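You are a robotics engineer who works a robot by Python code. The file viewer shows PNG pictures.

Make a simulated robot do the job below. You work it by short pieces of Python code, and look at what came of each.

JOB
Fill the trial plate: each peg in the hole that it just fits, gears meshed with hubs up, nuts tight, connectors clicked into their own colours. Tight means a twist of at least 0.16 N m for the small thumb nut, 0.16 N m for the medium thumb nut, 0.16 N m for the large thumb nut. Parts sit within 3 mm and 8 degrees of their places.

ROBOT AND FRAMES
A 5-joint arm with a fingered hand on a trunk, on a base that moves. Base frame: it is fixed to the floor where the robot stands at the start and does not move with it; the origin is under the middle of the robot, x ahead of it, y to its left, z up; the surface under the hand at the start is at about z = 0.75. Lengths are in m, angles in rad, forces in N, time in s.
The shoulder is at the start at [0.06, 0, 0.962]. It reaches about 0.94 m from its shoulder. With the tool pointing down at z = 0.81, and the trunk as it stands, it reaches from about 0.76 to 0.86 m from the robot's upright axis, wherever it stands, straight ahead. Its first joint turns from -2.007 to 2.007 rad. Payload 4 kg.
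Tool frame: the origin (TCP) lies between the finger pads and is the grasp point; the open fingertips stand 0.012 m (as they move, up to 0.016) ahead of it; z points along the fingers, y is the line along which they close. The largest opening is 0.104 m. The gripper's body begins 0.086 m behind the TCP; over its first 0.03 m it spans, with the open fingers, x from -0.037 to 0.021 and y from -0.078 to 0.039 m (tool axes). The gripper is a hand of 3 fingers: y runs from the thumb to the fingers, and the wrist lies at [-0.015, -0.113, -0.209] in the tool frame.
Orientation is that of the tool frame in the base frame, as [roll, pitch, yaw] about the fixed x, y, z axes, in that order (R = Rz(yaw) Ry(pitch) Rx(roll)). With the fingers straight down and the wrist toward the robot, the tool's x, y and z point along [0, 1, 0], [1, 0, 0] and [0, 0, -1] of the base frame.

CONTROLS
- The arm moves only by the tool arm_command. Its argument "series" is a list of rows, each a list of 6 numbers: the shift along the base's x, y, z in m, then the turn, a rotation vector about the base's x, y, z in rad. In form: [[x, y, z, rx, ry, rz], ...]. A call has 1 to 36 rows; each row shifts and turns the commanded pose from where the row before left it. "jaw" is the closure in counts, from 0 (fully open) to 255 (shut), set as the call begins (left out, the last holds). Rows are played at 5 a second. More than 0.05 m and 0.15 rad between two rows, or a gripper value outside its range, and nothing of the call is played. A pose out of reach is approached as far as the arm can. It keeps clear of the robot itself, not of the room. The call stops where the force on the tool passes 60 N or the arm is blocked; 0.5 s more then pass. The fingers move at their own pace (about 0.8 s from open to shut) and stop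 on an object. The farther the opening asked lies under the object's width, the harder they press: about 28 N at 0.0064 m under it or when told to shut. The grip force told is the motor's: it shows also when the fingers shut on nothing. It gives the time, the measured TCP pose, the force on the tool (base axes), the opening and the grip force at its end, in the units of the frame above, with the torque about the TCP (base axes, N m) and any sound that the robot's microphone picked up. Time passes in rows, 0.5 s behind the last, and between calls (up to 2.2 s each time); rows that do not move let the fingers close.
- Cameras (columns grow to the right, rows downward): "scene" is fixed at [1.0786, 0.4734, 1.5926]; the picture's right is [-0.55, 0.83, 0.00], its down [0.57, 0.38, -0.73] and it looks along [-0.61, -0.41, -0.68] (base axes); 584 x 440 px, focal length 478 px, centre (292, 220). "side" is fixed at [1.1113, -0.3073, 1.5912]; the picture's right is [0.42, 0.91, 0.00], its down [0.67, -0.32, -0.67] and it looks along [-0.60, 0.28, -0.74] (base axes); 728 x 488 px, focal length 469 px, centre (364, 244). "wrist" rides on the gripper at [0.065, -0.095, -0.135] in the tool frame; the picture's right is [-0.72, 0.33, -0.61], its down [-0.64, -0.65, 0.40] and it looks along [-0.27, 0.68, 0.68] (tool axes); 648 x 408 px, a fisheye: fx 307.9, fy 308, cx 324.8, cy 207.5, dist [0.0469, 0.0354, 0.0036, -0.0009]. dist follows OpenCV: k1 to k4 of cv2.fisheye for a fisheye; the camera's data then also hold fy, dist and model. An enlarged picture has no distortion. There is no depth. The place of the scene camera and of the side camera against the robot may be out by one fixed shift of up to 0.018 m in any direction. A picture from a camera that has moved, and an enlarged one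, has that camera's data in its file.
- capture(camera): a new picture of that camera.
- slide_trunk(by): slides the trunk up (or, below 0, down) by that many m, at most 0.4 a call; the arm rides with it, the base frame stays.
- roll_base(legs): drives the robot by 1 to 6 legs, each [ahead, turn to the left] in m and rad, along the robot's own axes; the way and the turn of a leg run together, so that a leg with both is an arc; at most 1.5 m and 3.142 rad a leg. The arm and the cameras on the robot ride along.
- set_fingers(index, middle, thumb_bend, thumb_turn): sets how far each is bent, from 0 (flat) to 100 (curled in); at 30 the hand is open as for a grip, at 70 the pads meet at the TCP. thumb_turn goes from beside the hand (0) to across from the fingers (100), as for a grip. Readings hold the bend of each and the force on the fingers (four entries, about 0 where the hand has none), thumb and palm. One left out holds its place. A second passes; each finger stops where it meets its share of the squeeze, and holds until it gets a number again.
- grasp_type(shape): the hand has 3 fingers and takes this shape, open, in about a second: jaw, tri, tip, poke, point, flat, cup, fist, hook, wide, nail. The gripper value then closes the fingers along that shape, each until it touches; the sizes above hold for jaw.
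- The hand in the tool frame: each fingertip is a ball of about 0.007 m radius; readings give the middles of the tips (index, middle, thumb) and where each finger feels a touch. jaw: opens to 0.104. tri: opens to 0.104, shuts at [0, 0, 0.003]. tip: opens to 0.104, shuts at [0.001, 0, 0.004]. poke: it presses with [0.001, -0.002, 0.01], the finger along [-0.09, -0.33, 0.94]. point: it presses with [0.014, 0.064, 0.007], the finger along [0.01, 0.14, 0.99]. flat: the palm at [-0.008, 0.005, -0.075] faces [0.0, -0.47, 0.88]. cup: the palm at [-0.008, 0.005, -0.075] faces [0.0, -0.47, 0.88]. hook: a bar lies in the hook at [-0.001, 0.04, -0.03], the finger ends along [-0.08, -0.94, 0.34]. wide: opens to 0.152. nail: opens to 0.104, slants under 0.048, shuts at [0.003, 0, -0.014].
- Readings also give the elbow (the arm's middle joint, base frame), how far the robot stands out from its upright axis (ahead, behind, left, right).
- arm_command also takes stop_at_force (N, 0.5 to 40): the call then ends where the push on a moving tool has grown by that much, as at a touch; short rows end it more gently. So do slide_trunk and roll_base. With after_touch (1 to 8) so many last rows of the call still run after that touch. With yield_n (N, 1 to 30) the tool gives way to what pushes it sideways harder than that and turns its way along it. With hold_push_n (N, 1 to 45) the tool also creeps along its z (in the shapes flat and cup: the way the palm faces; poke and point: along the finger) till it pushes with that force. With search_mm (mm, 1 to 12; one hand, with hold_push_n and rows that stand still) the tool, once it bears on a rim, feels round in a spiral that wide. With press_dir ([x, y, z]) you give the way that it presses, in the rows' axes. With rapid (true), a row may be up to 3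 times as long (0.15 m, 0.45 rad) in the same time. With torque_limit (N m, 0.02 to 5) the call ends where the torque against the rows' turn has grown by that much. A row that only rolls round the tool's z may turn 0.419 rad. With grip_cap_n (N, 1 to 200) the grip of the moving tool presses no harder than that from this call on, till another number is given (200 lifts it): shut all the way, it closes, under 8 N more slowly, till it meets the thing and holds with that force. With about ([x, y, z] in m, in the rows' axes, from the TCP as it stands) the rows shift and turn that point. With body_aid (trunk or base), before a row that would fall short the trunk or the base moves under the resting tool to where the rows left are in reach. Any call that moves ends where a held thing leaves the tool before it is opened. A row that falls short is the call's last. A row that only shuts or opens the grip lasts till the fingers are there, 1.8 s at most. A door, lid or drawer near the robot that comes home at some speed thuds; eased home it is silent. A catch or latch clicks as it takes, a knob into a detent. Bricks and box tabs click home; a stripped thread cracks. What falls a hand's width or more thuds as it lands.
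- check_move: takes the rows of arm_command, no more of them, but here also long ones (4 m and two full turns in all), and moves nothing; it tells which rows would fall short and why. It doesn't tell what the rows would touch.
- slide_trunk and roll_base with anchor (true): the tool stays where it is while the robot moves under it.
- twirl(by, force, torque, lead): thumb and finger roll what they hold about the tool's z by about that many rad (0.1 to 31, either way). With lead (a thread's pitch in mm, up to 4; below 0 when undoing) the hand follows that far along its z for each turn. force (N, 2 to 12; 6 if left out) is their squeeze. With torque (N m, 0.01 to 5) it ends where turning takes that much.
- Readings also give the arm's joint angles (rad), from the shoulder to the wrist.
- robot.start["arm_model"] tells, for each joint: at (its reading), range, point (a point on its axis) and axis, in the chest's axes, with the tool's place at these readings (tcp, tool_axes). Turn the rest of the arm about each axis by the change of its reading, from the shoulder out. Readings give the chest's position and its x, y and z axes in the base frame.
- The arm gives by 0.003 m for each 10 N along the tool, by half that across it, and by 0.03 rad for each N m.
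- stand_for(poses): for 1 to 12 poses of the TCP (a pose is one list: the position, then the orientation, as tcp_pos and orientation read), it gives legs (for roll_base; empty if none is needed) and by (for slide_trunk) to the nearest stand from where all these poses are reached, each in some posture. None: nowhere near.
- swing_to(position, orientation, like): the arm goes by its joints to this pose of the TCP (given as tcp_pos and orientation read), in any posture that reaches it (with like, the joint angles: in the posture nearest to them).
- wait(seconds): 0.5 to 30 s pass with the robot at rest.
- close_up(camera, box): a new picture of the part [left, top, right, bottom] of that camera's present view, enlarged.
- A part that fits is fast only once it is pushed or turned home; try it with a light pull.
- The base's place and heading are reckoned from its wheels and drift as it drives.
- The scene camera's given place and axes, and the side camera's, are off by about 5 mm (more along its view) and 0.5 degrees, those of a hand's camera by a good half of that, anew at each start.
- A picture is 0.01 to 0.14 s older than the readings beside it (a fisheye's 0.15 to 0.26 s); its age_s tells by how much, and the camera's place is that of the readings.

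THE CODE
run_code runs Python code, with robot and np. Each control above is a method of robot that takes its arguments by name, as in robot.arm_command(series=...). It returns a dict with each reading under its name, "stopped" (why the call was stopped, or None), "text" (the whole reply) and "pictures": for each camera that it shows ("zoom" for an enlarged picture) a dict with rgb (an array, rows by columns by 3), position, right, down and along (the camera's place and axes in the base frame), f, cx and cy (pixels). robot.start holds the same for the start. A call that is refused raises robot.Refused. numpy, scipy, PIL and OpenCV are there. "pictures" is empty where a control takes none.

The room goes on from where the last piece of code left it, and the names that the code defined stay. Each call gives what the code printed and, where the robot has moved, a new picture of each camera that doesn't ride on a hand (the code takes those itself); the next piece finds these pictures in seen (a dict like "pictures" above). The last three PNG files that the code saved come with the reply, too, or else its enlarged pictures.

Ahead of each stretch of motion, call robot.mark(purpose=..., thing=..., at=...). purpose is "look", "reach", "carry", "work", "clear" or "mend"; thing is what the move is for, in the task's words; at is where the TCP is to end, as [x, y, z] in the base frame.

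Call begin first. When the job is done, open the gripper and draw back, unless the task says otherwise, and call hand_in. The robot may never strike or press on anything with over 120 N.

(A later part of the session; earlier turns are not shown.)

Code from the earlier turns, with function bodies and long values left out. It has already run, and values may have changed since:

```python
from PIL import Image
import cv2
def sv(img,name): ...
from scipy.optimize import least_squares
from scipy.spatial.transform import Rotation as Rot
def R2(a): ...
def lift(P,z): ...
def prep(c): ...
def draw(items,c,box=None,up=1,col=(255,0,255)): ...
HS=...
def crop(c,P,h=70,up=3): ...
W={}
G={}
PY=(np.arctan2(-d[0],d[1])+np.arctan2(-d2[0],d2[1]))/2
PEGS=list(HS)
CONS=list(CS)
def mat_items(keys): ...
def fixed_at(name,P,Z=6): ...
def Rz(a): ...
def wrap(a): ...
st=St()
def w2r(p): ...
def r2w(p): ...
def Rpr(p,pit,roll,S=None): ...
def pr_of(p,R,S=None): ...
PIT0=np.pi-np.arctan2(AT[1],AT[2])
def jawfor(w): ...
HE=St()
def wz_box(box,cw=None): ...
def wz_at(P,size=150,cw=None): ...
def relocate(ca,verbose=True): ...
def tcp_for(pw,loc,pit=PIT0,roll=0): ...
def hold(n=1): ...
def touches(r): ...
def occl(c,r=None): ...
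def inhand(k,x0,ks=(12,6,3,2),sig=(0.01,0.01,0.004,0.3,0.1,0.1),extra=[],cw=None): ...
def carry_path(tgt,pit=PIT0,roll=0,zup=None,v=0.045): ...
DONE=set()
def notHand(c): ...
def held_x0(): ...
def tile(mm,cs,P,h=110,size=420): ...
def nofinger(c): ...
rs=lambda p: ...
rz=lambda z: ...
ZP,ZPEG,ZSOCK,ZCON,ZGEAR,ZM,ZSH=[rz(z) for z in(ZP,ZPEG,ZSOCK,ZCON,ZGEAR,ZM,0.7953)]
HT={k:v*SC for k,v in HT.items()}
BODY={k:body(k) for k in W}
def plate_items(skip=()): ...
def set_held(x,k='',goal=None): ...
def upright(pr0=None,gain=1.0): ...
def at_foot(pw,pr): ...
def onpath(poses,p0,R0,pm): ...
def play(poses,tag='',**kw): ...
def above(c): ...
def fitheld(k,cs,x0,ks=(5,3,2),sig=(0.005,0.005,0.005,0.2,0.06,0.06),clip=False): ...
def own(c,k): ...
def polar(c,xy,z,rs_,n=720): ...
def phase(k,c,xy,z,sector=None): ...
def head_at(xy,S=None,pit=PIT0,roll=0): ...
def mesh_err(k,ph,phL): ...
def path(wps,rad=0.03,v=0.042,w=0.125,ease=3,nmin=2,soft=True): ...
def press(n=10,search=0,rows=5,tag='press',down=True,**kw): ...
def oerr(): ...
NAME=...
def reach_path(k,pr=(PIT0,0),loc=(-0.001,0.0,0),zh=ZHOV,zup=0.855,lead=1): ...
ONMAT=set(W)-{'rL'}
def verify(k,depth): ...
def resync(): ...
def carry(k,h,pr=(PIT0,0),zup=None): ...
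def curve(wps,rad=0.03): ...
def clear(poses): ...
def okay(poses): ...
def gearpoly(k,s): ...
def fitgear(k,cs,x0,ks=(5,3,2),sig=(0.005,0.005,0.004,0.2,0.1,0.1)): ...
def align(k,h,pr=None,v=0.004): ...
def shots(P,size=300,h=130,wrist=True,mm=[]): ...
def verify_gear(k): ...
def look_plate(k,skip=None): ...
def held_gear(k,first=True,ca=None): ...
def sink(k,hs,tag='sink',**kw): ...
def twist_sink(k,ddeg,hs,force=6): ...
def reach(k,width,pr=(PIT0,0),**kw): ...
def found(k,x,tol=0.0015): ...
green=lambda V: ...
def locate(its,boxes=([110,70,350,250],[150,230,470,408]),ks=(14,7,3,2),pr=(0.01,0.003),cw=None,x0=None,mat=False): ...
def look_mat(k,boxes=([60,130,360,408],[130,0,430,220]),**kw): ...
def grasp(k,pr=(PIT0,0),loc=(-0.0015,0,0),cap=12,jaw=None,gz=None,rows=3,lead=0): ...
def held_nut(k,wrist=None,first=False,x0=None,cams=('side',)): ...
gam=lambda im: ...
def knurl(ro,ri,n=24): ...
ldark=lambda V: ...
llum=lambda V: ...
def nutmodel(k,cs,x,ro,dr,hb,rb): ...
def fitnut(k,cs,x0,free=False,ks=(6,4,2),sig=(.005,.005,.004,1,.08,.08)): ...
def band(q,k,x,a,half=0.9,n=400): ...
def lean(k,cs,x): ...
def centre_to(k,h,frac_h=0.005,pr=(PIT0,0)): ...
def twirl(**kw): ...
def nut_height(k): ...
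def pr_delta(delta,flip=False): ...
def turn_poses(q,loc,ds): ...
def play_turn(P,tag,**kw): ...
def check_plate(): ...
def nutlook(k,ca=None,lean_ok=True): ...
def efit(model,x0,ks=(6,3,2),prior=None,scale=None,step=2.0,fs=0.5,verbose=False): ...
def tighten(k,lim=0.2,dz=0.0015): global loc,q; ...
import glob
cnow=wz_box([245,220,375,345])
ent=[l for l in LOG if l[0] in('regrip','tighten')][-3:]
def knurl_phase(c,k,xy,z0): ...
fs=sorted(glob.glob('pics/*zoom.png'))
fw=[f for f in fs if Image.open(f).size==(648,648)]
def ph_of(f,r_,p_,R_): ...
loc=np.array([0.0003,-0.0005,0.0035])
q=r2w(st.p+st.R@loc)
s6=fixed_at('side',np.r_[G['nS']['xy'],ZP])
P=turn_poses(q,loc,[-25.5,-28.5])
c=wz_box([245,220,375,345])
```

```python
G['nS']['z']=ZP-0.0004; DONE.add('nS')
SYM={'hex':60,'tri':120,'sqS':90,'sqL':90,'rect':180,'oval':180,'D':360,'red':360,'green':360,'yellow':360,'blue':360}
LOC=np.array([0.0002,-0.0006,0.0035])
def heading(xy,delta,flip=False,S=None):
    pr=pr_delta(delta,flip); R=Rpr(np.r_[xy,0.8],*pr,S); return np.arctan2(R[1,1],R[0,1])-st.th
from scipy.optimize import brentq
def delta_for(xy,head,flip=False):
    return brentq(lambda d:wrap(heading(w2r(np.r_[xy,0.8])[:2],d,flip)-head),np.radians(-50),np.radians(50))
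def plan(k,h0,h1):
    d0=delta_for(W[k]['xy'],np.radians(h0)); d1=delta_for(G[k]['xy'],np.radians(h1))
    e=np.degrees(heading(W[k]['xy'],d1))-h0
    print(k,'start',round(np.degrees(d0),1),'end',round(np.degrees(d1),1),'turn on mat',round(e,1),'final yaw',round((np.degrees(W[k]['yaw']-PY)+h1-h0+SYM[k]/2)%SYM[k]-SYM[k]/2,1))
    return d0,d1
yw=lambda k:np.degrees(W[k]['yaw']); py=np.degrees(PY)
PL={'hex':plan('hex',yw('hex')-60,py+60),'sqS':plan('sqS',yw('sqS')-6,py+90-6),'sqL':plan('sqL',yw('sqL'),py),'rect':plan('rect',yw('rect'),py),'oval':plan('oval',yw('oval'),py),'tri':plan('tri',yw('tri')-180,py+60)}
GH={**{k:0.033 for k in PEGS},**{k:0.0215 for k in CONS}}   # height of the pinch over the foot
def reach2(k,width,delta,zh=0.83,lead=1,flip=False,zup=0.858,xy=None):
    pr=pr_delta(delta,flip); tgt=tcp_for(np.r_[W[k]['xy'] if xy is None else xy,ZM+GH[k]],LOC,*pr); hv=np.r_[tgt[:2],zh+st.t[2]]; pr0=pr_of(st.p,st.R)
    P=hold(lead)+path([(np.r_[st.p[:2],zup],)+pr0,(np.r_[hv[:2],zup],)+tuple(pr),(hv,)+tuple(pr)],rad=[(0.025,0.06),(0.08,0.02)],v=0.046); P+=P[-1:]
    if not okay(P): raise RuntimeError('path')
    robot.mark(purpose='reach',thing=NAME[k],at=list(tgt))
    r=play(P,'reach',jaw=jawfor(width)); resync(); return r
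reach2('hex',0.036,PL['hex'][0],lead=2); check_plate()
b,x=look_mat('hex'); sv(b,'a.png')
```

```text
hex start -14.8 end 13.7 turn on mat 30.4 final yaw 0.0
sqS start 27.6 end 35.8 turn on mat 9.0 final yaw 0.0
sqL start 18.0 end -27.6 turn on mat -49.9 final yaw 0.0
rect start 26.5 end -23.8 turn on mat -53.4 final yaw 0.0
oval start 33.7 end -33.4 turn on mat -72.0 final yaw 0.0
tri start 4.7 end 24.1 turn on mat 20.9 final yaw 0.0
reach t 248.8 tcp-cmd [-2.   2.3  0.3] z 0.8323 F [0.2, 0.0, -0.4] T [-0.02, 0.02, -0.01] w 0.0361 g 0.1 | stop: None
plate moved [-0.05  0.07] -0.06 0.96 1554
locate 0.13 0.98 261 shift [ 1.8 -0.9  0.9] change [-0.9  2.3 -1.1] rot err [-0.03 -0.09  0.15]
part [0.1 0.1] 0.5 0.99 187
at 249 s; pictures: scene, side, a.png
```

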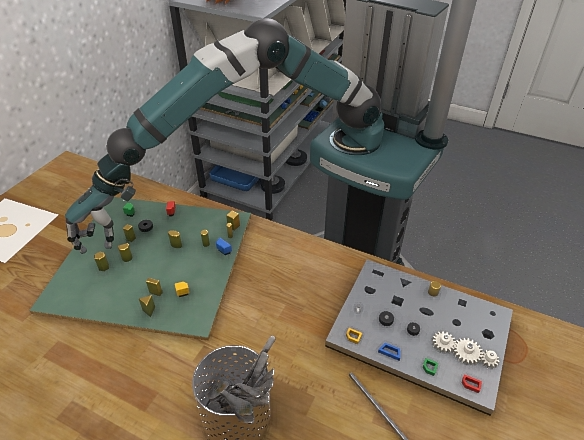

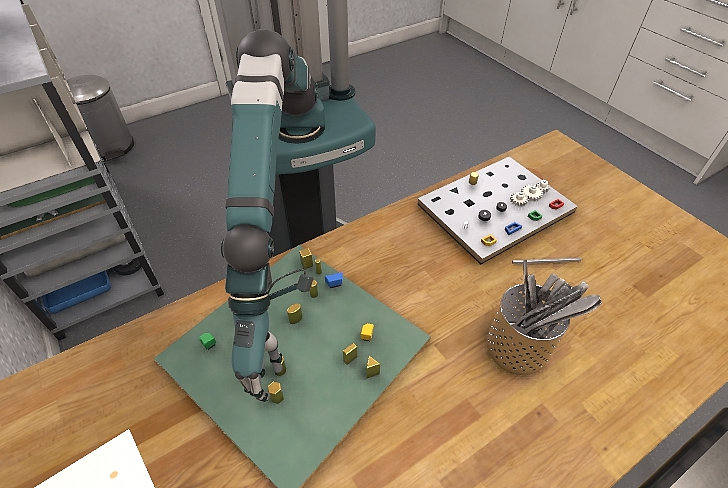

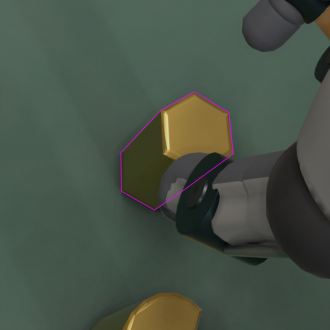

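```python
def pinch(k,delta,cap=5,flip=False,jaw=None,rows=3,off=(0,0),lead=0):
    pr=pr_delta(delta,flip); tgt=tcp_for(np.r_[W[k]['xy']+off,ZM+GH[k]],LOC,*pr)
    P=hold(lead)+path([(np.r_[tgt[:2],st.p[2]-0.006],)+tuple(pr),(tgt,)+tuple(pr)],rad=0.005,v=0.02,ease=2,soft=False)
    robot.mark(purpose='reach',thing=NAME[k],at=list(tgt))
    r=play(P,'down',**({} if jaw is None else dict(jaw=jaw)))
    if np.linalg.norm(r['contact_force'])>4: print('TOUCH before closing'); return None
    r=play(hold(rows),'close',jaw=255,grip_cap_n=cap); touches(r)
    set_held(np.r_[W[k]['xy'],ZM,W[k]['yaw'],0,0]); ONMAT.discard(k); return r
def pivot(k,d0,d1,flip=False,push=1.2,step=4.5):
    q=r2w(st.p+st.R@LOC); n=int(np.ceil(abs(np.degrees(d1-d0))/step))+2; pr0=np.array(pr_delta(d0,flip)); P=[]
    # even steps in roll, eased at both ends
    ds=np.linspace(d0,d1,200); rl=np.array([pr_delta(d,flip)[1] for d in ds]); u=np.abs(rl-rl[0]); n=max(n,int(np.ceil(u[-1]/0.11))+2)
    sp=np.minimum(1,np.minimum(np.arange(n)+0.6,n-np.arange(n)-0.4)/2)
    for f in np.cumsum(sp)/sp.sum():
        pr=pr_delta(np.interp(f*u[-1],u,ds),flip); p=tcp_for(q,LOC,*pr); P.append((p,Rpr(p,*pr)))
    P+=P[-1:]
    if not okay(P): raise RuntimeError('path')
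    robot.mark(purpose='work',thing=NAME[k],at=list(P[-1][0]))
    h0=np.arctan2(st.R[1,1],st.R[0,1]); z0=st.r['tcp_pos'][2]-st.p[2]
    r=play(P,'pivot',**(dict(hold_push_n=push,press_dir=[0,0,-1]) if push else {})); touches(r)
    dh=wrap(np.arctan2(st.R[1,1],st.R[0,1])-h0); W[k]['yaw']+=dh; print('hand turned',round(np.degrees(dh),1))
    set_held(np.r_[W[k]['xy'],ZM,W[k]['yaw'],0,0]); return r
def held_on_mat(k,ks=(10,6,3,2),cams=('side','scene'),sig=(.004,.004,.001,.3,.08,.08),boxes=([60,130,360,408],[130,0,430,220])):
    ca=locate(mat_items(list(ONMAT)),boxes=boxes,mat=True); relocate(ca)
    x0=np.r_[W[k]['xy'],ZM,W[k]['yaw'],0,0]; cs=[wz_at(x0[:3]+[0,0,HT[k]*0.55],125,ca)]+[fixed_at(n,x0[:3]+[0,0,0.02]) for n in cams]
    x,i,mm=fitheld(k,cs,x0,ks=ks,sig=sig); print('moved',((x[:2]-x0[:2])*1000).round(1),'z',round((x[2]-ZM)*1000,1),'yaw diff',round(np.degrees(x[3]-x0[3]),1)); set_held(x)
    return x,tile(mm,cs,x[:3]+[0,0,HT[k]/2],h=120,size=330)
k='hex'
if pinch(k,PL[k][0],jaw=jawfor(0.033)):
    pivot(k,*PL[k]); x,im=held_on_mat(k); sv(im,'a.png')
```

```text
down t 249.9 tcp-cmd [-3.3  0.9  0.7] z 0.7981 F [-0.5, -0.2, 0.7] T [0.02, -0.05, -0.04] w 0.0329 g 0.0 | stop: None
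close t 251.7 tcp-cmd [-2.   0.3 -0.9] z 0.7965 F [0.4, 0.4, 0.1] T [0.0, 0.0, 0.0] w 0.0169 g 5.4 | stop: None
    mean force: [0.34, 0.02, -0.09] / touch: [[0.0002, 0.0098, 0.0044], -, [-0.0007, -0.012, 0.0029]]
   tips [[-0.0007, 0.015, 0.0039], [-0.0085, -0.0024, -0.0548], [-0.0003, -0.0172, 0.0029]] ff [4.8, 0.0, 0.0, 0.0, 4.5, 0.1] bend [63.0, 98.0, 63.0, 100.0]
held [-6.4 -0.6 35.8] tilt [0. 0.] yaw 19.1 
pivot t 254.1 tcp-cmd [-2.7  0.8 -0.5] z 0.797 F [0.9, -0.2, 2.3] T [0.03, -0.01, 0.01] w 0.0171 g 4.7 | stop: None
    touch: [[0.0008, 0.0105, 0.0036], -, [-0.0005, -0.012, 0.0033]]
   tips [[-0.0007, 0.015, 0.0039], [-0.0089, -0.0022, -0.0574], [-0.0002, -0.0177, 0.003]] ff [4.9, 0.0, 0.0, 0.0, 5.0, 0.0] bend [64.0, 100.0, 63.0, 100.0]
hand turned 30.4
held [ 6.3 -0.6 35.9] tilt [0. 0.] yaw 49.5 
locate 0.2 0.97 260 shift [ 2. -1.  2.] change [ 0.2 -0.2  1.1] rot err [ 0.01 -0.17 -0.03]
fit 0.22 0.94 321 moved [-1.3  0.5] z -0.0 yaw diff -1.7
held [ 6.2 -1.7 34.9] tilt [ 0.1 -0.1] yaw 47.8
at 254 s; pictures: scene, side, a.png
```

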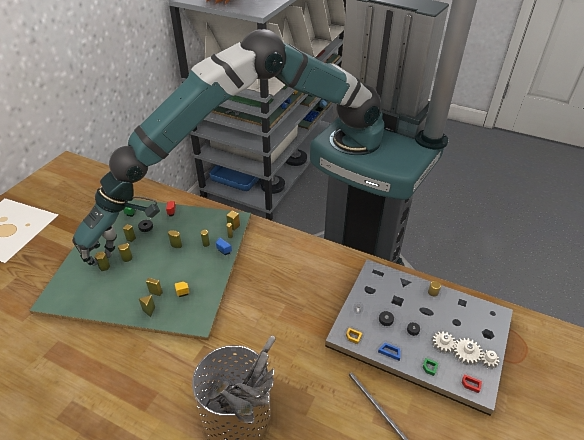

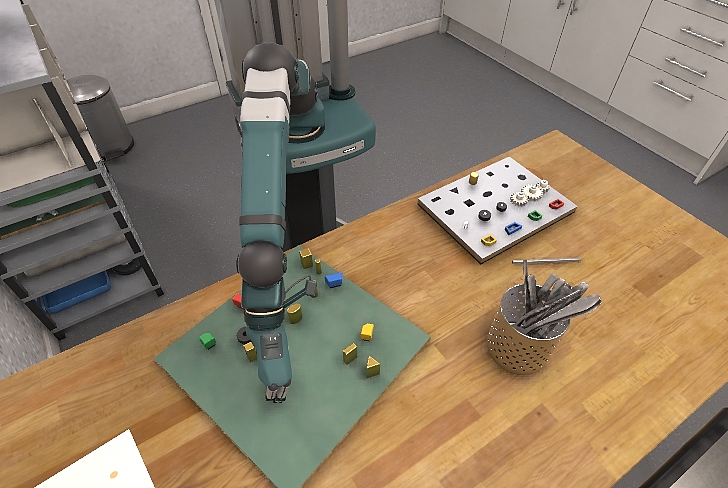

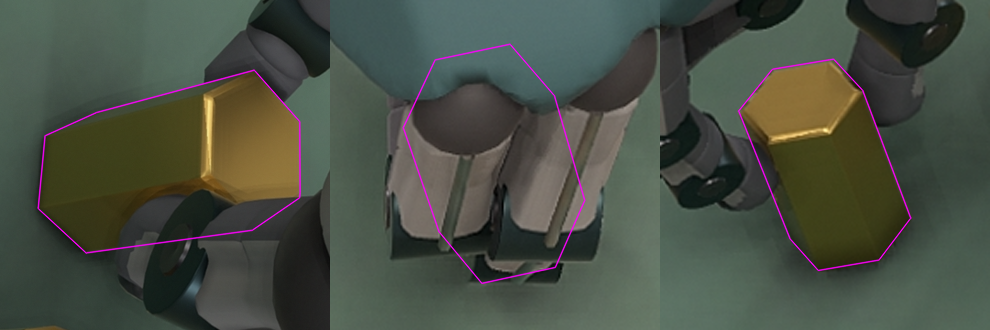

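```python
def yaw_err(k,yaw): return (np.degrees(yaw-PY)+SYM[k]/2)%SYM[k]-SYM[k]/2 if k in SYM else 0.0
def carry(k,h,pr=None,zup=None,cap=None,lead=0):
    pr=pr or pr_of(st.p,st.R); tgt=tcp_for(np.r_[G[k]['xy'],ZP+h],st.hp,*pr)
    zup=zup or max(w2r([0,0,ZPEG+0.028])[2]+(-st.R@st.hp)[2],tgt[2]+0.025)
    P=hold(lead)+carry_path(tgt,*pr,zup=zup); P=P+P[-1:]
    if not okay(P): return None
    robot.mark(purpose='carry',thing=NAME[k],at=list(tgt-[0,0,h]))
    r=play(P,'carry',**(dict(jaw=255,grip_cap_n=cap) if cap else {})); touches(r); return r
def held_part(k,ks=(10,6,3,2),clip=False,wrist=True,size=330):
    ca=look_plate(k) if wrist else None; x0=held_x0(); mid=x0[:3]+[0,0,HT[k]*0.55]
    cs=([wz_at(mid,125,ca)] if wrist else [])+[fixed_at(n,mid) for n in('side','scene')]
    x,i,mm=fitheld(k,cs,x0,ks=ks,sig=(.004,.004,.003,.2,.08,.08),clip=clip); st.fit=i; set_held(x,goal=G[k]['xy']); print('yaw error',round(yaw_err(k,x[3]),1))
    if k in PEGS: mm=mm+[(c,lift(HS[k][0](G[k]['s'])@R2(PY).T+G[k]['xy'],ZP),False,None) for c in cs]
    return x,tile(mm,cs,x[:3]+[0,0,HT[k]*0.35],h=125,size=size)
if carry(k,0.006,cap=12,lead=1):
    x,im=held_part(k); sv(im,'a.png')
```

```text
carry t 259.6 tcp-cmd [-3.8  1.3 -1.7] z 0.8153 F [0.4, 0.4, -1.1] T [-0.01, -0.02, -0.02] w 0.0159 g 11.6 | stop: None
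    touch: [[0.0014, 0.0097, 0.0041], -, [0.0014, -0.0116, 0.0032]]
   tips [[0.0007, 0.0142, 0.0036], [-0.008, -0.0021, -0.057], [0.0004, -0.0159, 0.0036]] ff [11.0, 0.1, 0.0, 0.0, 11.2, 0.1] bend [64.0, 100.0, 63.0, 100.0]
locate 0.27 0.95 690 shift [ 4.2 -2.   3.1] change [ 2.2 -1.   1.2] rot err [-0.21  0.37  0.08]
fit 0.29 0.85 528 held [ 5.3 -2.2 35.8] tilt [-3.2 -1.5] yaw 126.6 ('off', array([-1.4,  0.2]), 'h', np.float64(4.1))
yaw error -1.2
at 260 s; pictures: scene, side, a.png
```

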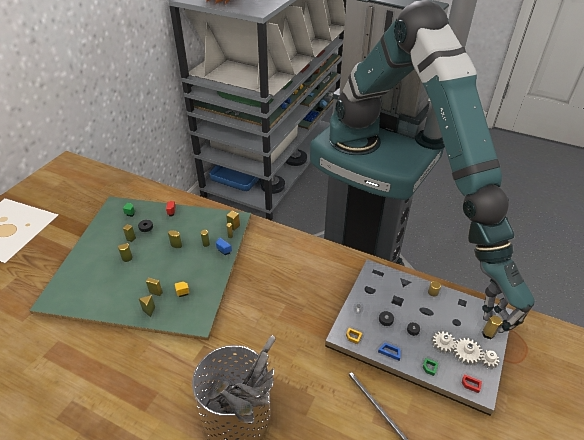

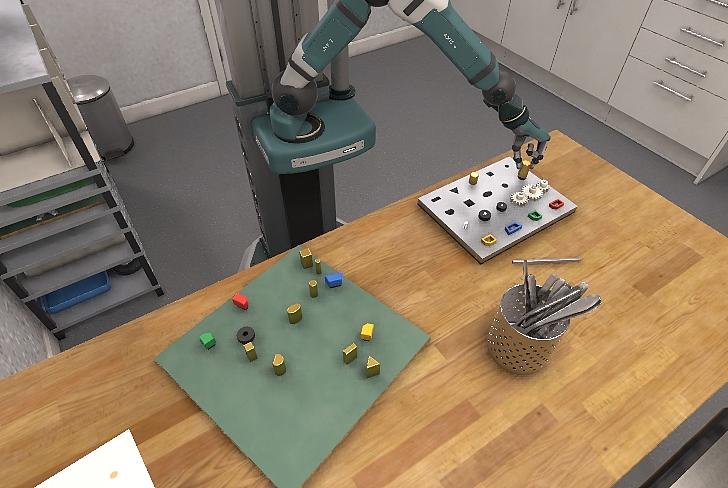

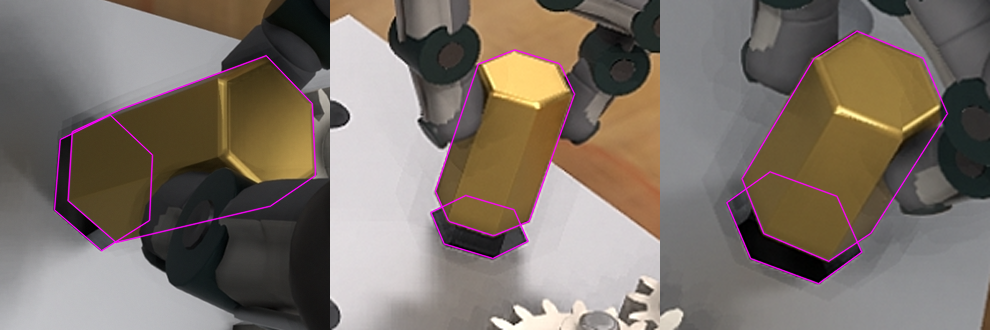

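```python
def best_pr(k,wy=0.6,wyaw=1.0):
    pr0=np.array(pr_of(st.p,st.R)); g=np.r_[G[k]['xy'],ZP]
    def errs(q):
        p,R=at_foot(g,tuple(q)); Q=Rz(-st.th)@R@st.hR; yaw=np.arctan2(Q[1,0],Q[0,0]); rv=np.degrees(Rot.from_matrix(Q@Rz(-yaw)).as_rotvec())
        y=Rz(-st.th)@R[:,1]; y=y[:2]/np.linalg.norm(y[:2])
        return np.array([rv[:2]@y,rv[:2]@[-y[1],y[0]],yaw_err(k,yaw)])
    s=least_squares(lambda q:errs(q)*[wy,1,wyaw],pr0,x_scale=0.02); print('left: lean about pinch, across, yaw',errs(s.x).round(1))
    return tuple(s.x)
def insert(k,depth=0.0164,force=7,pr=None,h0=0.0015):
    pr=pr or best_pr(k); g=G[k]['xy']; p,R=at_foot(np.r_[g,ZP+h0],pr)
    robot.mark(purpose='work',thing=NAME[k],at=list(p-[0,0,depth+h0]))
    P=path([(p,)+pr],v=0.003,w=0.04,ease=1,soft=False)
    # as the foot goes down, bring the grip over the hole's middle
    Q=R@st.hR; over=-(Q@[0,0,GH[k]]); over[2]=0
    hs=[0.5,-0.8,-2.3,-4.2,-6.5,-9,-11.5,-13.5,-15,-depth*1000,-depth*1000-1]
    P+=[(p+[0,0,h/1000-h0]+over*np.clip((-h-1.5)/8,0,1),R) for h in hs]
    r=play(P,'insert',stop_at_force=force); touches(r); ft=(r2w(st.p+st.R@st.hp)[2]-ZP)*1000; print('   foot at',round(ft,1)); return ft
ft=insert(k)
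x,im=held_part(k,ks=(6,3,2),clip=True,wrist=False); sv(im,'a.png')
```

```text
left: lean about pinch, across, yaw [-3.5  0.4 -1. ]
insert t 262.6 tcp-cmd [-3.4  1.5 -1.2] z 0.7943 F [0.5, 0.2, 0.7] T [0.03, 0.02, -0.04] w 0.0159 g 11.6 | stop: None
    touch: [[0.0009, 0.0115, 0.0035], -, [0.0014, -0.0107, 0.0028]]
   tips [[0.0007, 0.0142, 0.0036], [-0.008, -0.0021, -0.057], [0.0004, -0.0159, 0.0036]] ff [11.5, 0.1, 0.0, 0.0, 11.1, 0.0] bend [64.0, 100.0, 63.0, 100.0]
   foot at -17.4
fit 0.21 0.91 223 held [ 6.7 -2.  34.8] tilt [-0.3 -1.7] yaw 127.5 ('off', array([ 0.4, -0.3]), 'h', np.float64(-16.7))
yaw error -0.3
at 263 s; pictures: scene, side, a.png
```

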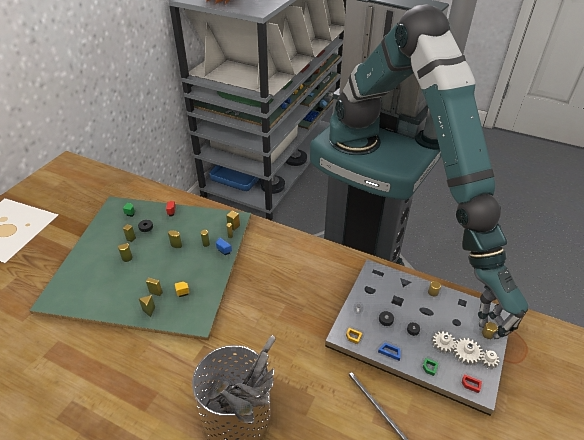

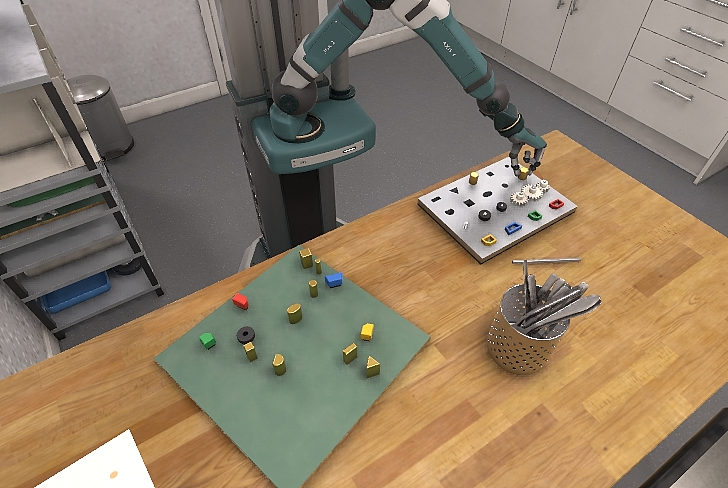

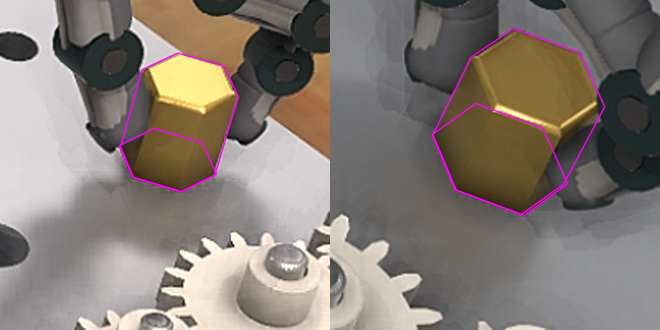

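```python
def seated(k,depth=-0.0164):
    G[k]['yaw']=PY; a=verify(k,depth); return a
def need_delta(k,lag=0.0,flip=False,flip1=None,prefer=None):
    """hand turn on the mat after which the swing brings the part to its heading"""
    hnow=np.arctan2(st.R[1,1],st.R[0,1])-st.th; rel=W[k]['yaw']-hnow
    ds=np.radians(np.arange(-46,46.01,0.1)); er=np.array([yaw_err(k,heading(w2r(np.r_[G[k]['xy'],.8])[:2],d)+rel) for d in ds[::5]])
    c=[np.radians(np.interp(0,er[i:i+2],np.degrees(ds[::5][i:i+2]))) for i in range(len(er)-1) if er[i]<=0<er[i+1]]
    if not c: print('no single turn; errors',er[0],er[-1]); return None
    return min(c,key=lambda d:abs(d-prefer))
def fetch(k,d0,width,prev=None,lead=1,jaw2=None,boxes=None):
    reach2(k,width,d0,lead=lead)
    ims=[]
    if prev: ims.append(cv2.resize(seated(prev),(660,330)))
    b,x=look_mat(k); ims.append(b); sv(np.hstack(ims),'b.png')
    if not found(k,x): return None
    if not pinch(k,d0,jaw=jaw2): return None
    x,im=held_on_mat(k); sv(im,'a.png'); W[k]['xy']=x[:2]; W[k]['yaw']=x[3]; return x
k='sqS'; x=fetch(k,PL[k][0],0.031,prev='hex')
if x is not None: d1=need_delta(k,prefer=PL[k][1]); print(np.degrees(d1))
```

```text
reach t 268.4 tcp-cmd [-3.1  1.4 -1.5] z 0.8316 F [1.0, -0.2, 0.2] T [0.01, 0.01, -0.03] w 0.0312 g 0.0 | stop: None
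fit 0.2 0.93 250 hex off [ 0.4 -0.2] foot -16.7 yaw -1.1 tilt [-0.1 -0.7]
locate 0.35 0.86 855 shift [-1.5 -1.7  1.5] change [-5.7  0.3 -1.6] rot err [ 0.29  0.2  -0.04]
part [-0.1 -0.1] 0.4 0.97 284
down t 269.7 tcp-cmd [-0.   0.6 -2.1] z 0.7958 F [0.0, -0.5, -0.7] T [-0.01, 0.0, -0.01] w 0.0312 g 0.1 | stop: None
close t 271.4 tcp-cmd [ 0.2  0.5 -2. ] z 0.7959 F [0.8, 0.0, 1.6] T [0.0, -0.02, -0.01] w 0.0091 g 4.8 | stop: None
    mean force: [0.12, -0.08, 0.11] / touch: [[-0.0002, 0.0061, 0.0047], -, [0.0019, -0.0096, 0.0032]]
   tips [[0.001, 0.0116, 0.0051], [-0.008, -0.0041, -0.0525], [-0.0005, -0.0155, 0.0028]] ff [5.3, 0.0, 0.0, 0.0, 5.1, 0.0] bend [65.0, 97.0, 64.0, 100.0]
held [13.2 -0.6 33.8] tilt [0. 0.] yaw 5.2 
locate 0.42 0.83 757 shift [-1.1 -1.1  3.1] change [0.4 0.7 1.6] rot err [0.21 0.2  0.17]
fit 0.19 0.99 442 moved [-1.2 -0.1] z 0.2 yaw diff -1.6
held [13.1 -1.4 32. ] tilt [ 0.2 -1.6] yaw 3.6 
36.88473113634156
at 271 s; pictures: scene, side, b.png, a.png
```

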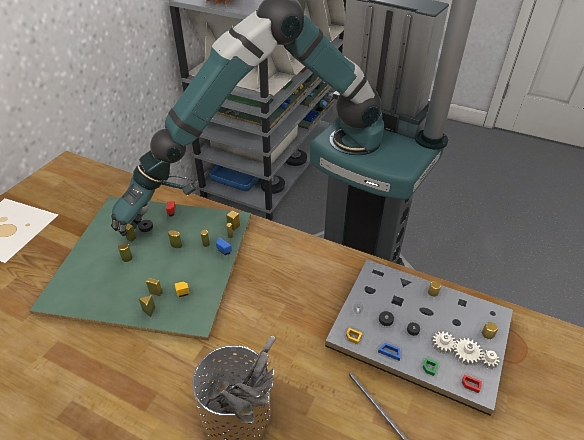

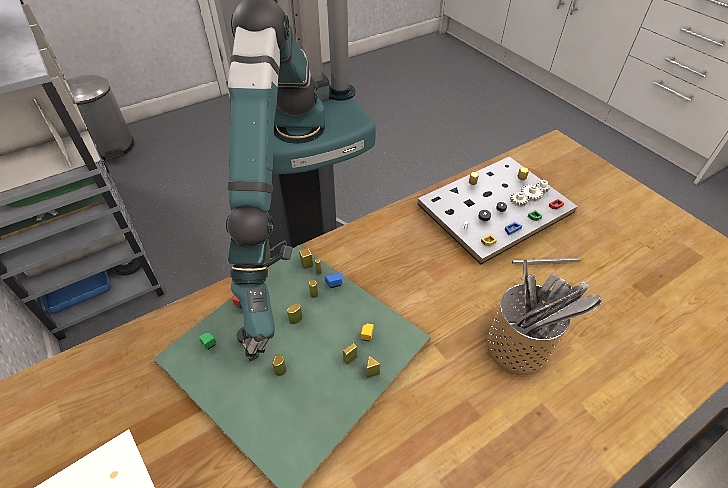

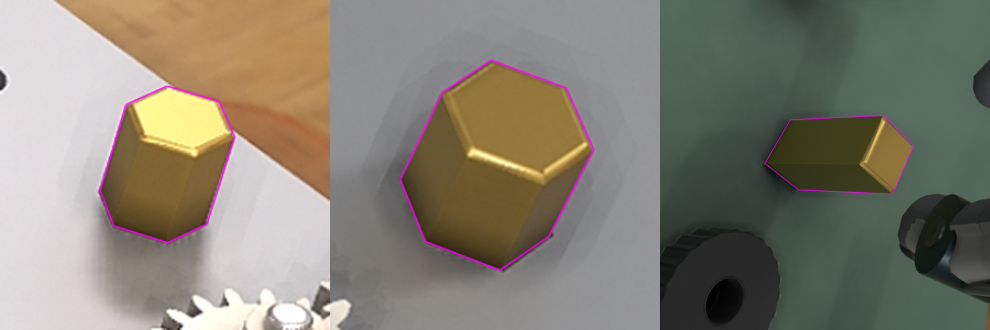

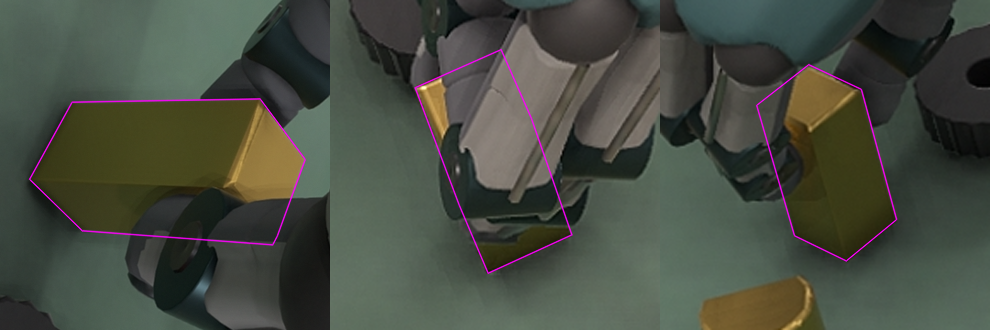

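```python
LOC=np.array([0.0002,-0.0016,0.0035])
def turn_and_carry(k,d0,d1,over=1.3,cap=10,tol=2.5,push=1.2):
    pivot(k,d0,d1+np.radians(over)*np.sign(d1-d0),push=push); x,im=held_on_mat(k); sv(im,'b.png'); W[k]['xy']=x[:2]; W[k]['yaw']=x[3]
    pr=pr_of(st.p,st.R); p,R=at_foot(np.r_[G[k]['xy'],ZP],pr); Q=Rz(-st.th)@R@st.hR; e=yaw_err(k,np.arctan2(Q[1,0],Q[0,0])); print('yaw error to come',round(e,1))
    if abs(e)>tol or np.abs(np.degrees(x[4:])).max()>4: print('HOLD'); return None
    if carry(k,0.006+(ZSOCK-ZP if k in CONS else 0),cap=cap,lead=1):
        x,im=held_part(k); sv(im,'a.png'); return x
x=turn_and_carry(k,PL[k][0],d1)
```

```text
pivot t 272.9 tcp-cmd [-0.   1.5 -1.7] z 0.7958 F [-0.3, 0.6, 1.3] T [0.0, 0.0, 0.03] w 0.009 g 5.3 | stop: None
    touch: [[0.0009, 0.0059, 0.005], -, [0.0009, -0.01, 0.0028]]
   tips [[0.001, 0.0116, 0.0051], [-0.0078, -0.0025, -0.0558], [0.0007, -0.0167, 0.0032]] ff [5.3, 0.1, 0.0, 0.0, 5.0, 0.1] bend [65.0, 99.0, 64.0, 100.0]
hand turned 11.5
held [19.3 -1.3 28.5] tilt [0. 0.] yaw 15.1 
locate 0.33 0.85 888 shift [-0.4 -1.7  3. ] change [ 0.6 -0.7 -0.1] rot err [ 0.5  -0.03 -0.08]
fit 0.18 0.98 433 moved [-0.6  0. ] z -0.0 yaw diff -3.6
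held [18.8 -1.3 29. ] tilt [-0.3 -1. ] yaw 11.6 
yaw error to come -2.0
carry t 278.2 tcp-cmd [ 1.1  1.7 -1.9] z 0.8152 F [0.2, 0.1, -0.6] T [-0.01, -0.01, -0.01] w 0.0084 g 10.0 | stop: None
    touch: [[0.0026, 0.0075, 0.004], -, [0.0018, -0.0091, 0.0035]]
   tips [[0.0019, 0.0107, 0.0041], [-0.008, -0.0015, -0.0574], [0.0025, -0.0153, 0.0025]] ff [9.6, 0.1, 0.0, 0.0, 9.6, 0.0] bend [66.0, 100.0, 65.0, 100.0]
locate 0.22 0.92 531 shift [ 0.6 -0.8  3.1] change [1.  1.  0.2] rot err [-0.23  0.5   0.15]
fit 0.28 0.79 554 held [19.  -2.2 30.1] tilt [-0.9 -3.2] yaw 96.6 ('off', array([-0.4, -1.8]), 'h', np.float64(4.8))
yaw error -1.2
at 278 s; pictures: scene, side, b.png, a.png
```

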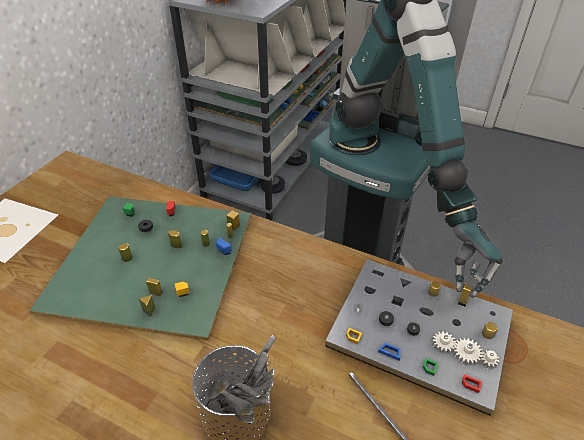

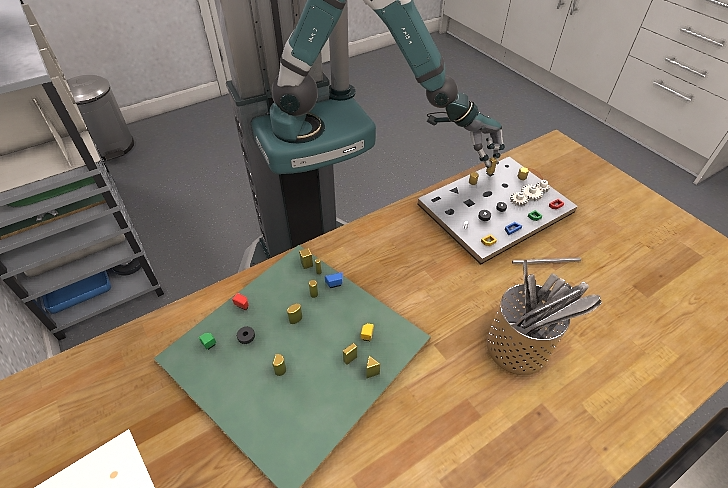

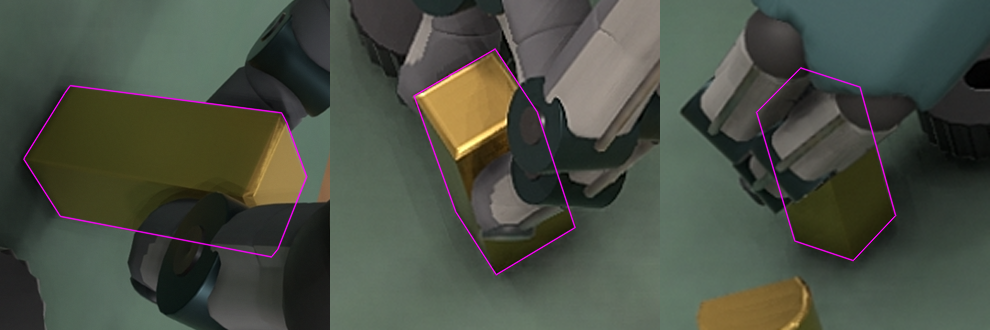

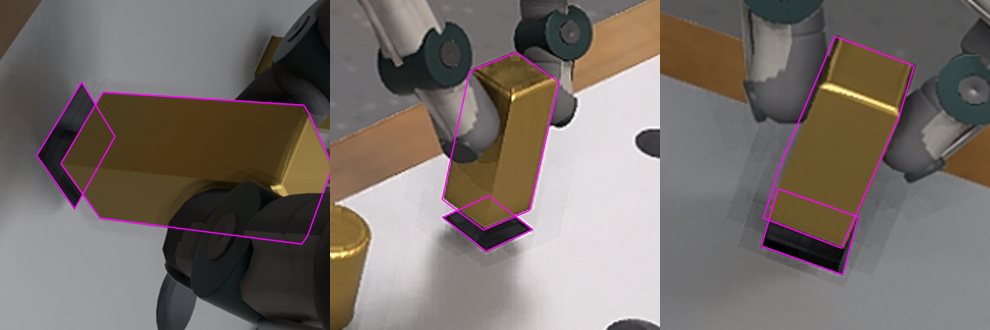

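```python
ft=insert(k)
x,im=held_part(k,ks=(6,3,2),clip=True,wrist=False); sv(im,'a.png')
if x[2]-ZP<-0.015:
    reach('nL',0.046,zh=0.825,loc=(0,-0.0012,0)); a=seated(k)
    b,x=look_mat('nL'); sv(np.hstack([cv2.resize(a,(660,330)),b]),'b.png')
    if np.linalg.norm(x[:2]-W['nL']['xy'])<0.001 and st.loc['inl']>0.75:
        if grasp('nL',loc=(0,-0.0012,0),cap=10,gz=0.0138) and carry('nL',0.017+0.005):
            y,im=nutlook('nL'); sv(im,'a.png')
```

```text
left: lean about pinch, across, yaw [-3.   0.9 -1.4]
insert t 281.5 tcp-cmd [ 1.   0.1 -1.6] z 0.7933 F [0.2, 0.5, 1.3] T [0.03, 0.03, 0.02] w 0.0083 g 10.1 | stop: None
    touch: [[0.0019, 0.0061, 0.0051], -, [0.0025, -0.009, 0.0032]]
   tips [[0.0019, 0.0107, 0.0041], [-0.008, -0.0015, -0.0574], [0.0025, -0.0153, 0.0025]] ff [10.4, 0.0, 0.0, 0.0, 9.9, 0.0] bend [66.0, 100.0, 65.0, 100.0]
   foot at -17.4
fit 0.26 0.88 164 held [19.7 -1.7 28.9] tilt [ 0.1 -2.6] yaw 95.5 ('off', array([0.4, 0.1]), 'h', np.float64(-16.9))
yaw error -2.3
reach t 287.8 tcp-cmd [ 0.2  1.6 -1. ] z 0.8271 F [-0.4, 0.9, -0.2] T [0.02, 0.04, 0.0] w 0.0451 g 0.0 | stop: None
fit 0.24 0.91 192 sqS off [ 0.3 -0. ] foot -16.6 yaw -1.4 tilt [ 0.1 -0.5]
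locate 0.21 0.93 499 shift [-0.7 -0.6  2.4] change [-1.2  0.2 -0.8] rot err [0.14 0.25 0.08]
part [ 0.2 -0.1] 0.0 0.66 292
down t 289.3 tcp-cmd [ 0.8  0.4 -0.6] z 0.7757 F [-0.5, -0.2, -0.1] T [-0.01, 0.01, -0.02] w 0.0451 g 0.0 | stop: None
close t 291.2 tcp-cmd [ 1.   0.5 -0.8] z 0.7755 F [0.2, 0.0, 0.2] T [-0.04, 0.01, -0.03] w 0.0268 g 10.5 | stop: None
    mean force: [0.2, -0.04, 0.48] / touch: [[-0.0006, 0.0161, 0.0045], -, [-0.0004, -0.0182, 0.0024]]
   tips [[-0.0004, 0.0198, 0.004], [-0.0088, -0.0031, -0.0559], [-0.0003, -0.0234, 0.0036]] ff [10.2, 0.1, 0.1, 0.0, 10.0, 0.1] bend [59.0, 99.0, 59.0, 100.0]
held [ 0.  -1.2 13.8] tilt [0. 0.] yaw 0.0 
carry t 295.1 tcp-cmd [ 0.3 -0.3 -2. ] z 0.8098 F [-0.2, -0.4, 0.1] T [0.0, -0.02, 0.0] w 0.0259 g 9.9 | stop: None
    touch: [[-0.0011, 0.0157, 0.0039], -, [0.0005, -0.0185, 0.0023]]
   tips [[-0.0004, 0.0198, 0.004], [-0.0087, -0.0018, -0.0584], [-0.0003, -0.0234, 0.0036]] ff [8.9, 0.1, 0.1, 0.1, 9.0, 0.0] bend [59.0, 100.0, 59.0, 100.0]
locate 0.33 0.81 1201 shift [-0.8 -0.   1. ] change [-0.1  0.5 -1.3] rot err [-0.39  0.18  0.13]
fit 0.69 0.64 515 fit 0.68 0.65 510 lean score -1.93
held [-1.2 -0.6 14.2] tilt [-0.5  0.5] yaw 75.9 ('off', array([ 1.2, -1.3]), 'h', np.float64(22.9))
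at 295 s; pictures: scene, side, b.png, a.png
```

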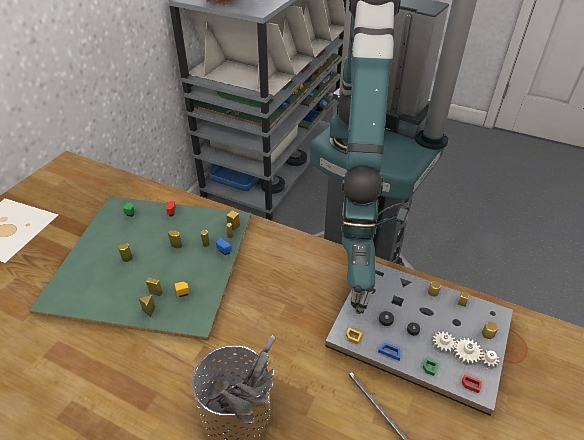

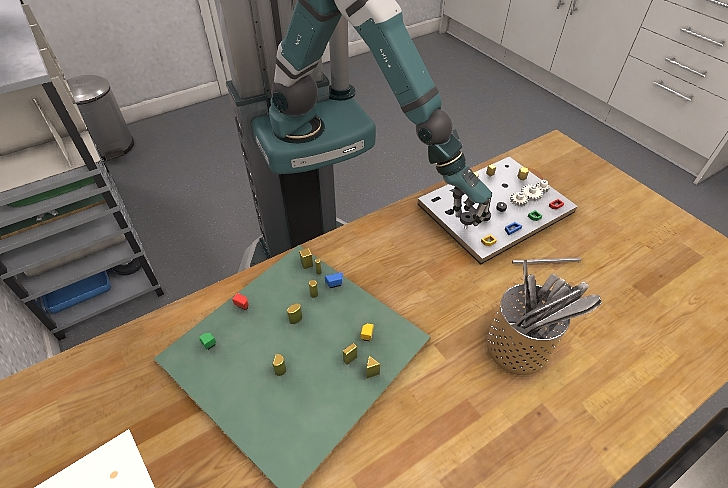

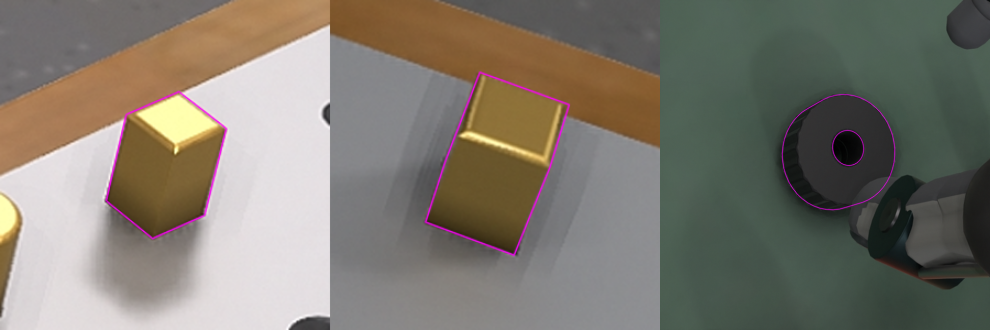

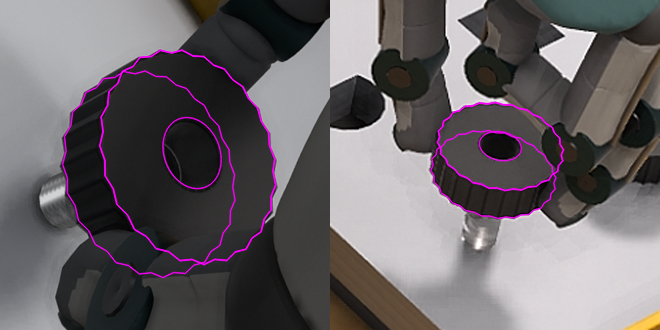

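```python
k='nL'; st.hp=(st.hp+np.array([-0.0005,-0.0011,0.0138]))/2; robot.mark(purpose='work',thing=NAME[k],at=list(st.p-[0,0,0.022]))
p,R=centre_to(k,0.0185)
r=play(path([(p,PIT0,0)],v=0.002,w=0.03,ease=1,soft=False),'centre')
r=press(4,rows=11); touches(r)
y,im=nutlook(k); sv(im,'a.png')
```

```text
move [-0.8  1.1 -4.6]
centre t 296.2 tcp-cmd [ 1.3  0.4 -2.1] z 0.8051 F [0.6, -0.5, -0.7] T [0.0, -0.03, 0.01] w 0.0259 g 9.7 | stop: None
    touch: [[-0.0007, 0.0156, 0.0046], -, [0.0003, -0.0179, 0.0028]]
press t 298.7 tcp-cmd [  0.6   0.9 -16.1] z 0.7911 F [0.7, -0.5, 4.5] T [0.05, -0.05, -0.01] w 0.0269 g 9.8 | stop: None
    mean force: [0.33, -0.43, 0.46] / touch: [[-0.0011, 0.0171, 0.0041], -, [-0.001, -0.0165, 0.0024]]
   foot at 2.4
   tips [[0.0008, 0.0216, 0.0041], [-0.0088, -0.0021, -0.0593], [-0.0019, -0.0231, 0.0036]] ff [9.5, 0.0, 0.1, 0.0, 10.2, 0.0] bend [59.0, 100.0, 58.0, 100.0]
locate 0.3 0.8 1066 shift [-0.6 -1.1  0.8] change [ 0.2 -1.1 -0.3] rot err [-0.16  0.07 -0.01]
fit 0.56 0.65 417 fit 0.47 0.74 388 lean score -1.94
held [-2.2 -1.1 12.6] tilt [-0.4 -0.3] yaw 79.1 ('off', array([ 0.2, -0.3]), 'h', np.float64(4.1))
at 299 s; pictures: scene, side, a.png
```

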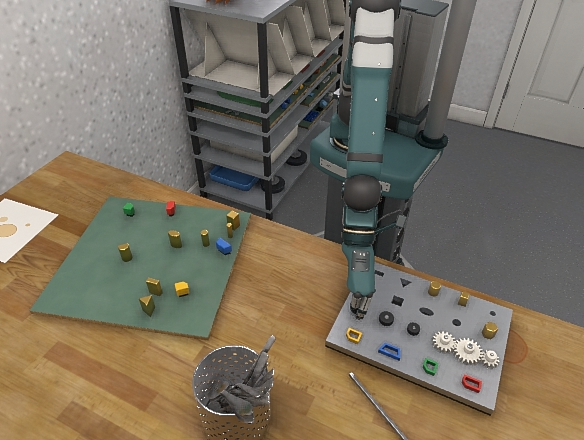

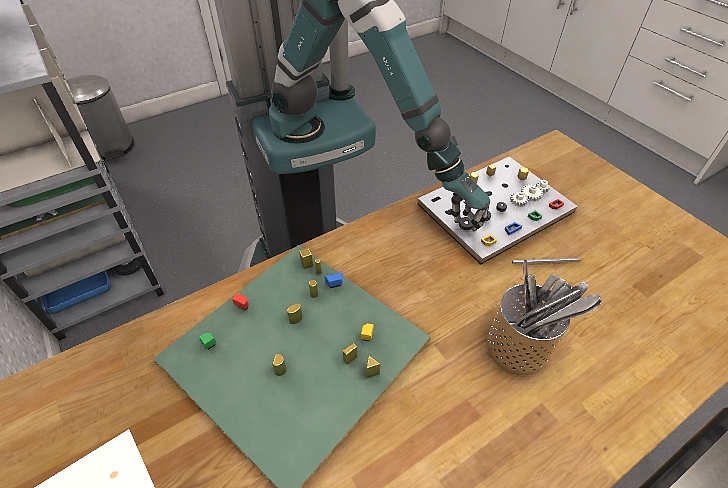

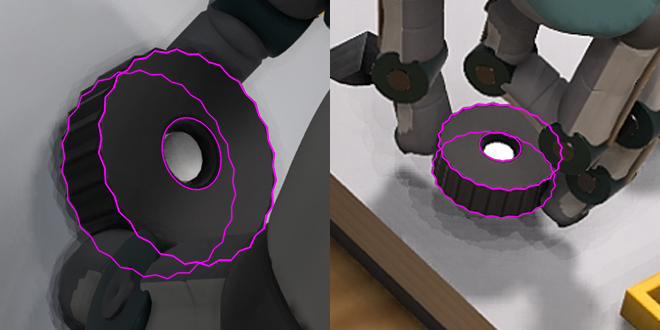

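```python
r=twirl(by=22,force=8,torque=0.21,lead=1.25)
st.p[2]=r['tcp_pos'][2]
y,im=nut_height('nL'); sv(im,'a.png')
```

```text
twirl t 347.5 tcp-cmd [ 1.3  1.  -4. ] z 0.7871 F [0.0, -1.0, 2.2] T [0.05, -0.07, 0.02] w 0.0275 g 8.4 | stop: the wrist has no room to roll
    mean force: [0.92, 1.07, 4.02] / touch: [[-0.0001, 0.017, 0.0062], -, [-0.0003, -0.0179, 0.0036]] / fingers rolled: 14.504 / strokes: 22 / stopped: the wrist has no room to roll
   tips [[-0.0005, 0.0211, 0.0034], [-0.0088, -0.0031, -0.0583], [-0.0004, -0.0231, 0.0026]] ff [12.9, 0.1, 0.0, 0.1, 9.1, 0.1] bend [59.0, 100.0, 58.0, 100.0]
   ori err [ 0.33 -0.25 -0.11]
locate 0.33 0.8 1064 shift [-0.5 -1.9  0.8] change [ 0.1 -0.8  0. ] rot err [ 0.09 -0.47  0.11]
fit 0.56 0.67 359 held [-2.6 -1.2 12.9] tilt [0.1 0.5] yaw 3.0 ('off', array([0.2, 0.2]), 'h', np.float64(-0.3))
at 348 s; pictures: scene, side, a.png
```

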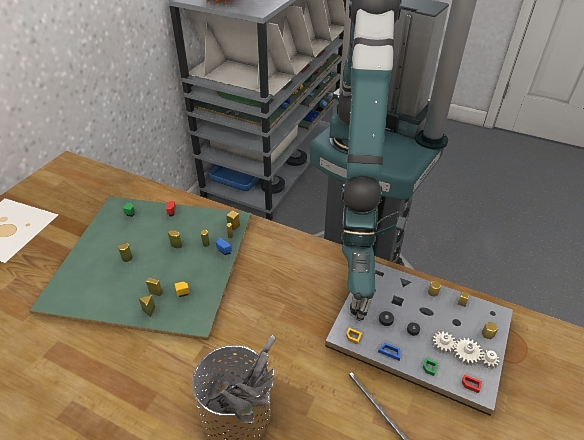

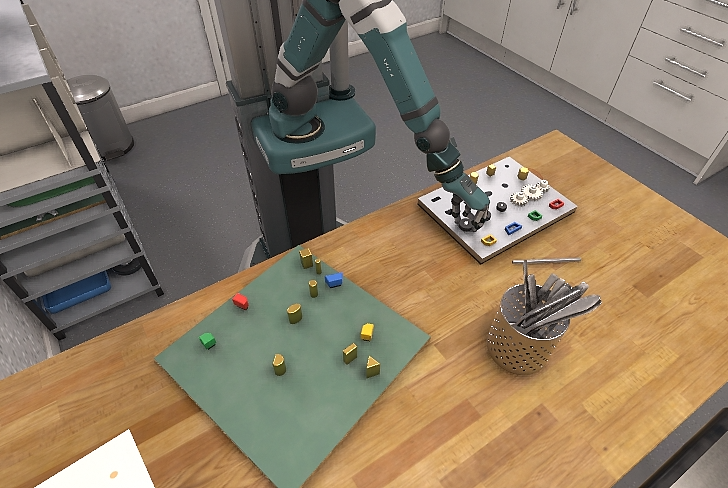

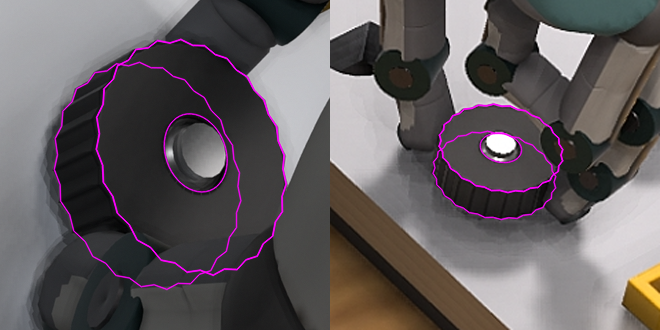

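```python
r=play([(st.p+[0,0,0.0015],st.R)]*3,'squeeze',jaw=255,grip_cap_n=26); touches(r)
loc=np.array([st.hp[0],-0.001,0.004]); q=r2w(st.p+st.R@loc); P=[]
for j,d_ in enumerate([-2,-5,-8,-11,-14]): P+=turn_poses(q,loc+[0.0015*min(1,(j+1)/4),0,0],[d_])
r=play_turn(P,'tighten'); loc=loc+[0.0015,0,0]
if r['ft_torque'][2]<0.25 and not r['stopped']: r=play_turn(turn_poses(q,loc,[-16.5,-19]),'tighten')
c=wz_box([245,220,375,345]); sv(c['img'][::3,::3],'a.png')
```

```text
squeeze t 348.3 tcp-cmd [ 1.2  1.2 -1.4] z 0.7872 F [2.4, 0.1, -0.8] T [-0.04, 0.04, 0.04] w 0.0252 g 25.9 | stop: None
    mean force: [1.16, -0.29, -1.19] / touch: [[-0.002, 0.0163, 0.0034], -, [-0.0005, -0.0186, 0.0035]]
   tips [[0.0005, 0.0193, 0.0032], [-0.0081, -0.0021, -0.0583], [-0.0014, -0.0231, 0.0034]] ff [24.8, 0.0, 0.0, 0.1, 23.6, 0.1] bend [60.0, 100.0, 58.0, 100.0]
tighten t 349.6 tcp-cmd [-1.6  5.3 -1.1] z 0.7876 F [-2.0, 7.1, -3.4] T [0.03, 0.0, 0.26] w 0.0238 g 26.4 | stop: None
    touch: [[-0.0011, 0.0163, 0.0038], -, [-0.0012, -0.0176, 0.002]]
   tips [[0.0005, 0.0193, 0.0032], [-0.0085, -0.0023, -0.0579], [0.0, -0.0216, 0.0029]] ff [26.7, 0.1, 0.0, 0.1, 23.1, 0.0] bend [60.0, 100.0, 58.0, 100.0]
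   heading -15.1 ori err [ 0.06 -0.25  0.7 ]
at 350 s; pictures: scene, side, a.png
```

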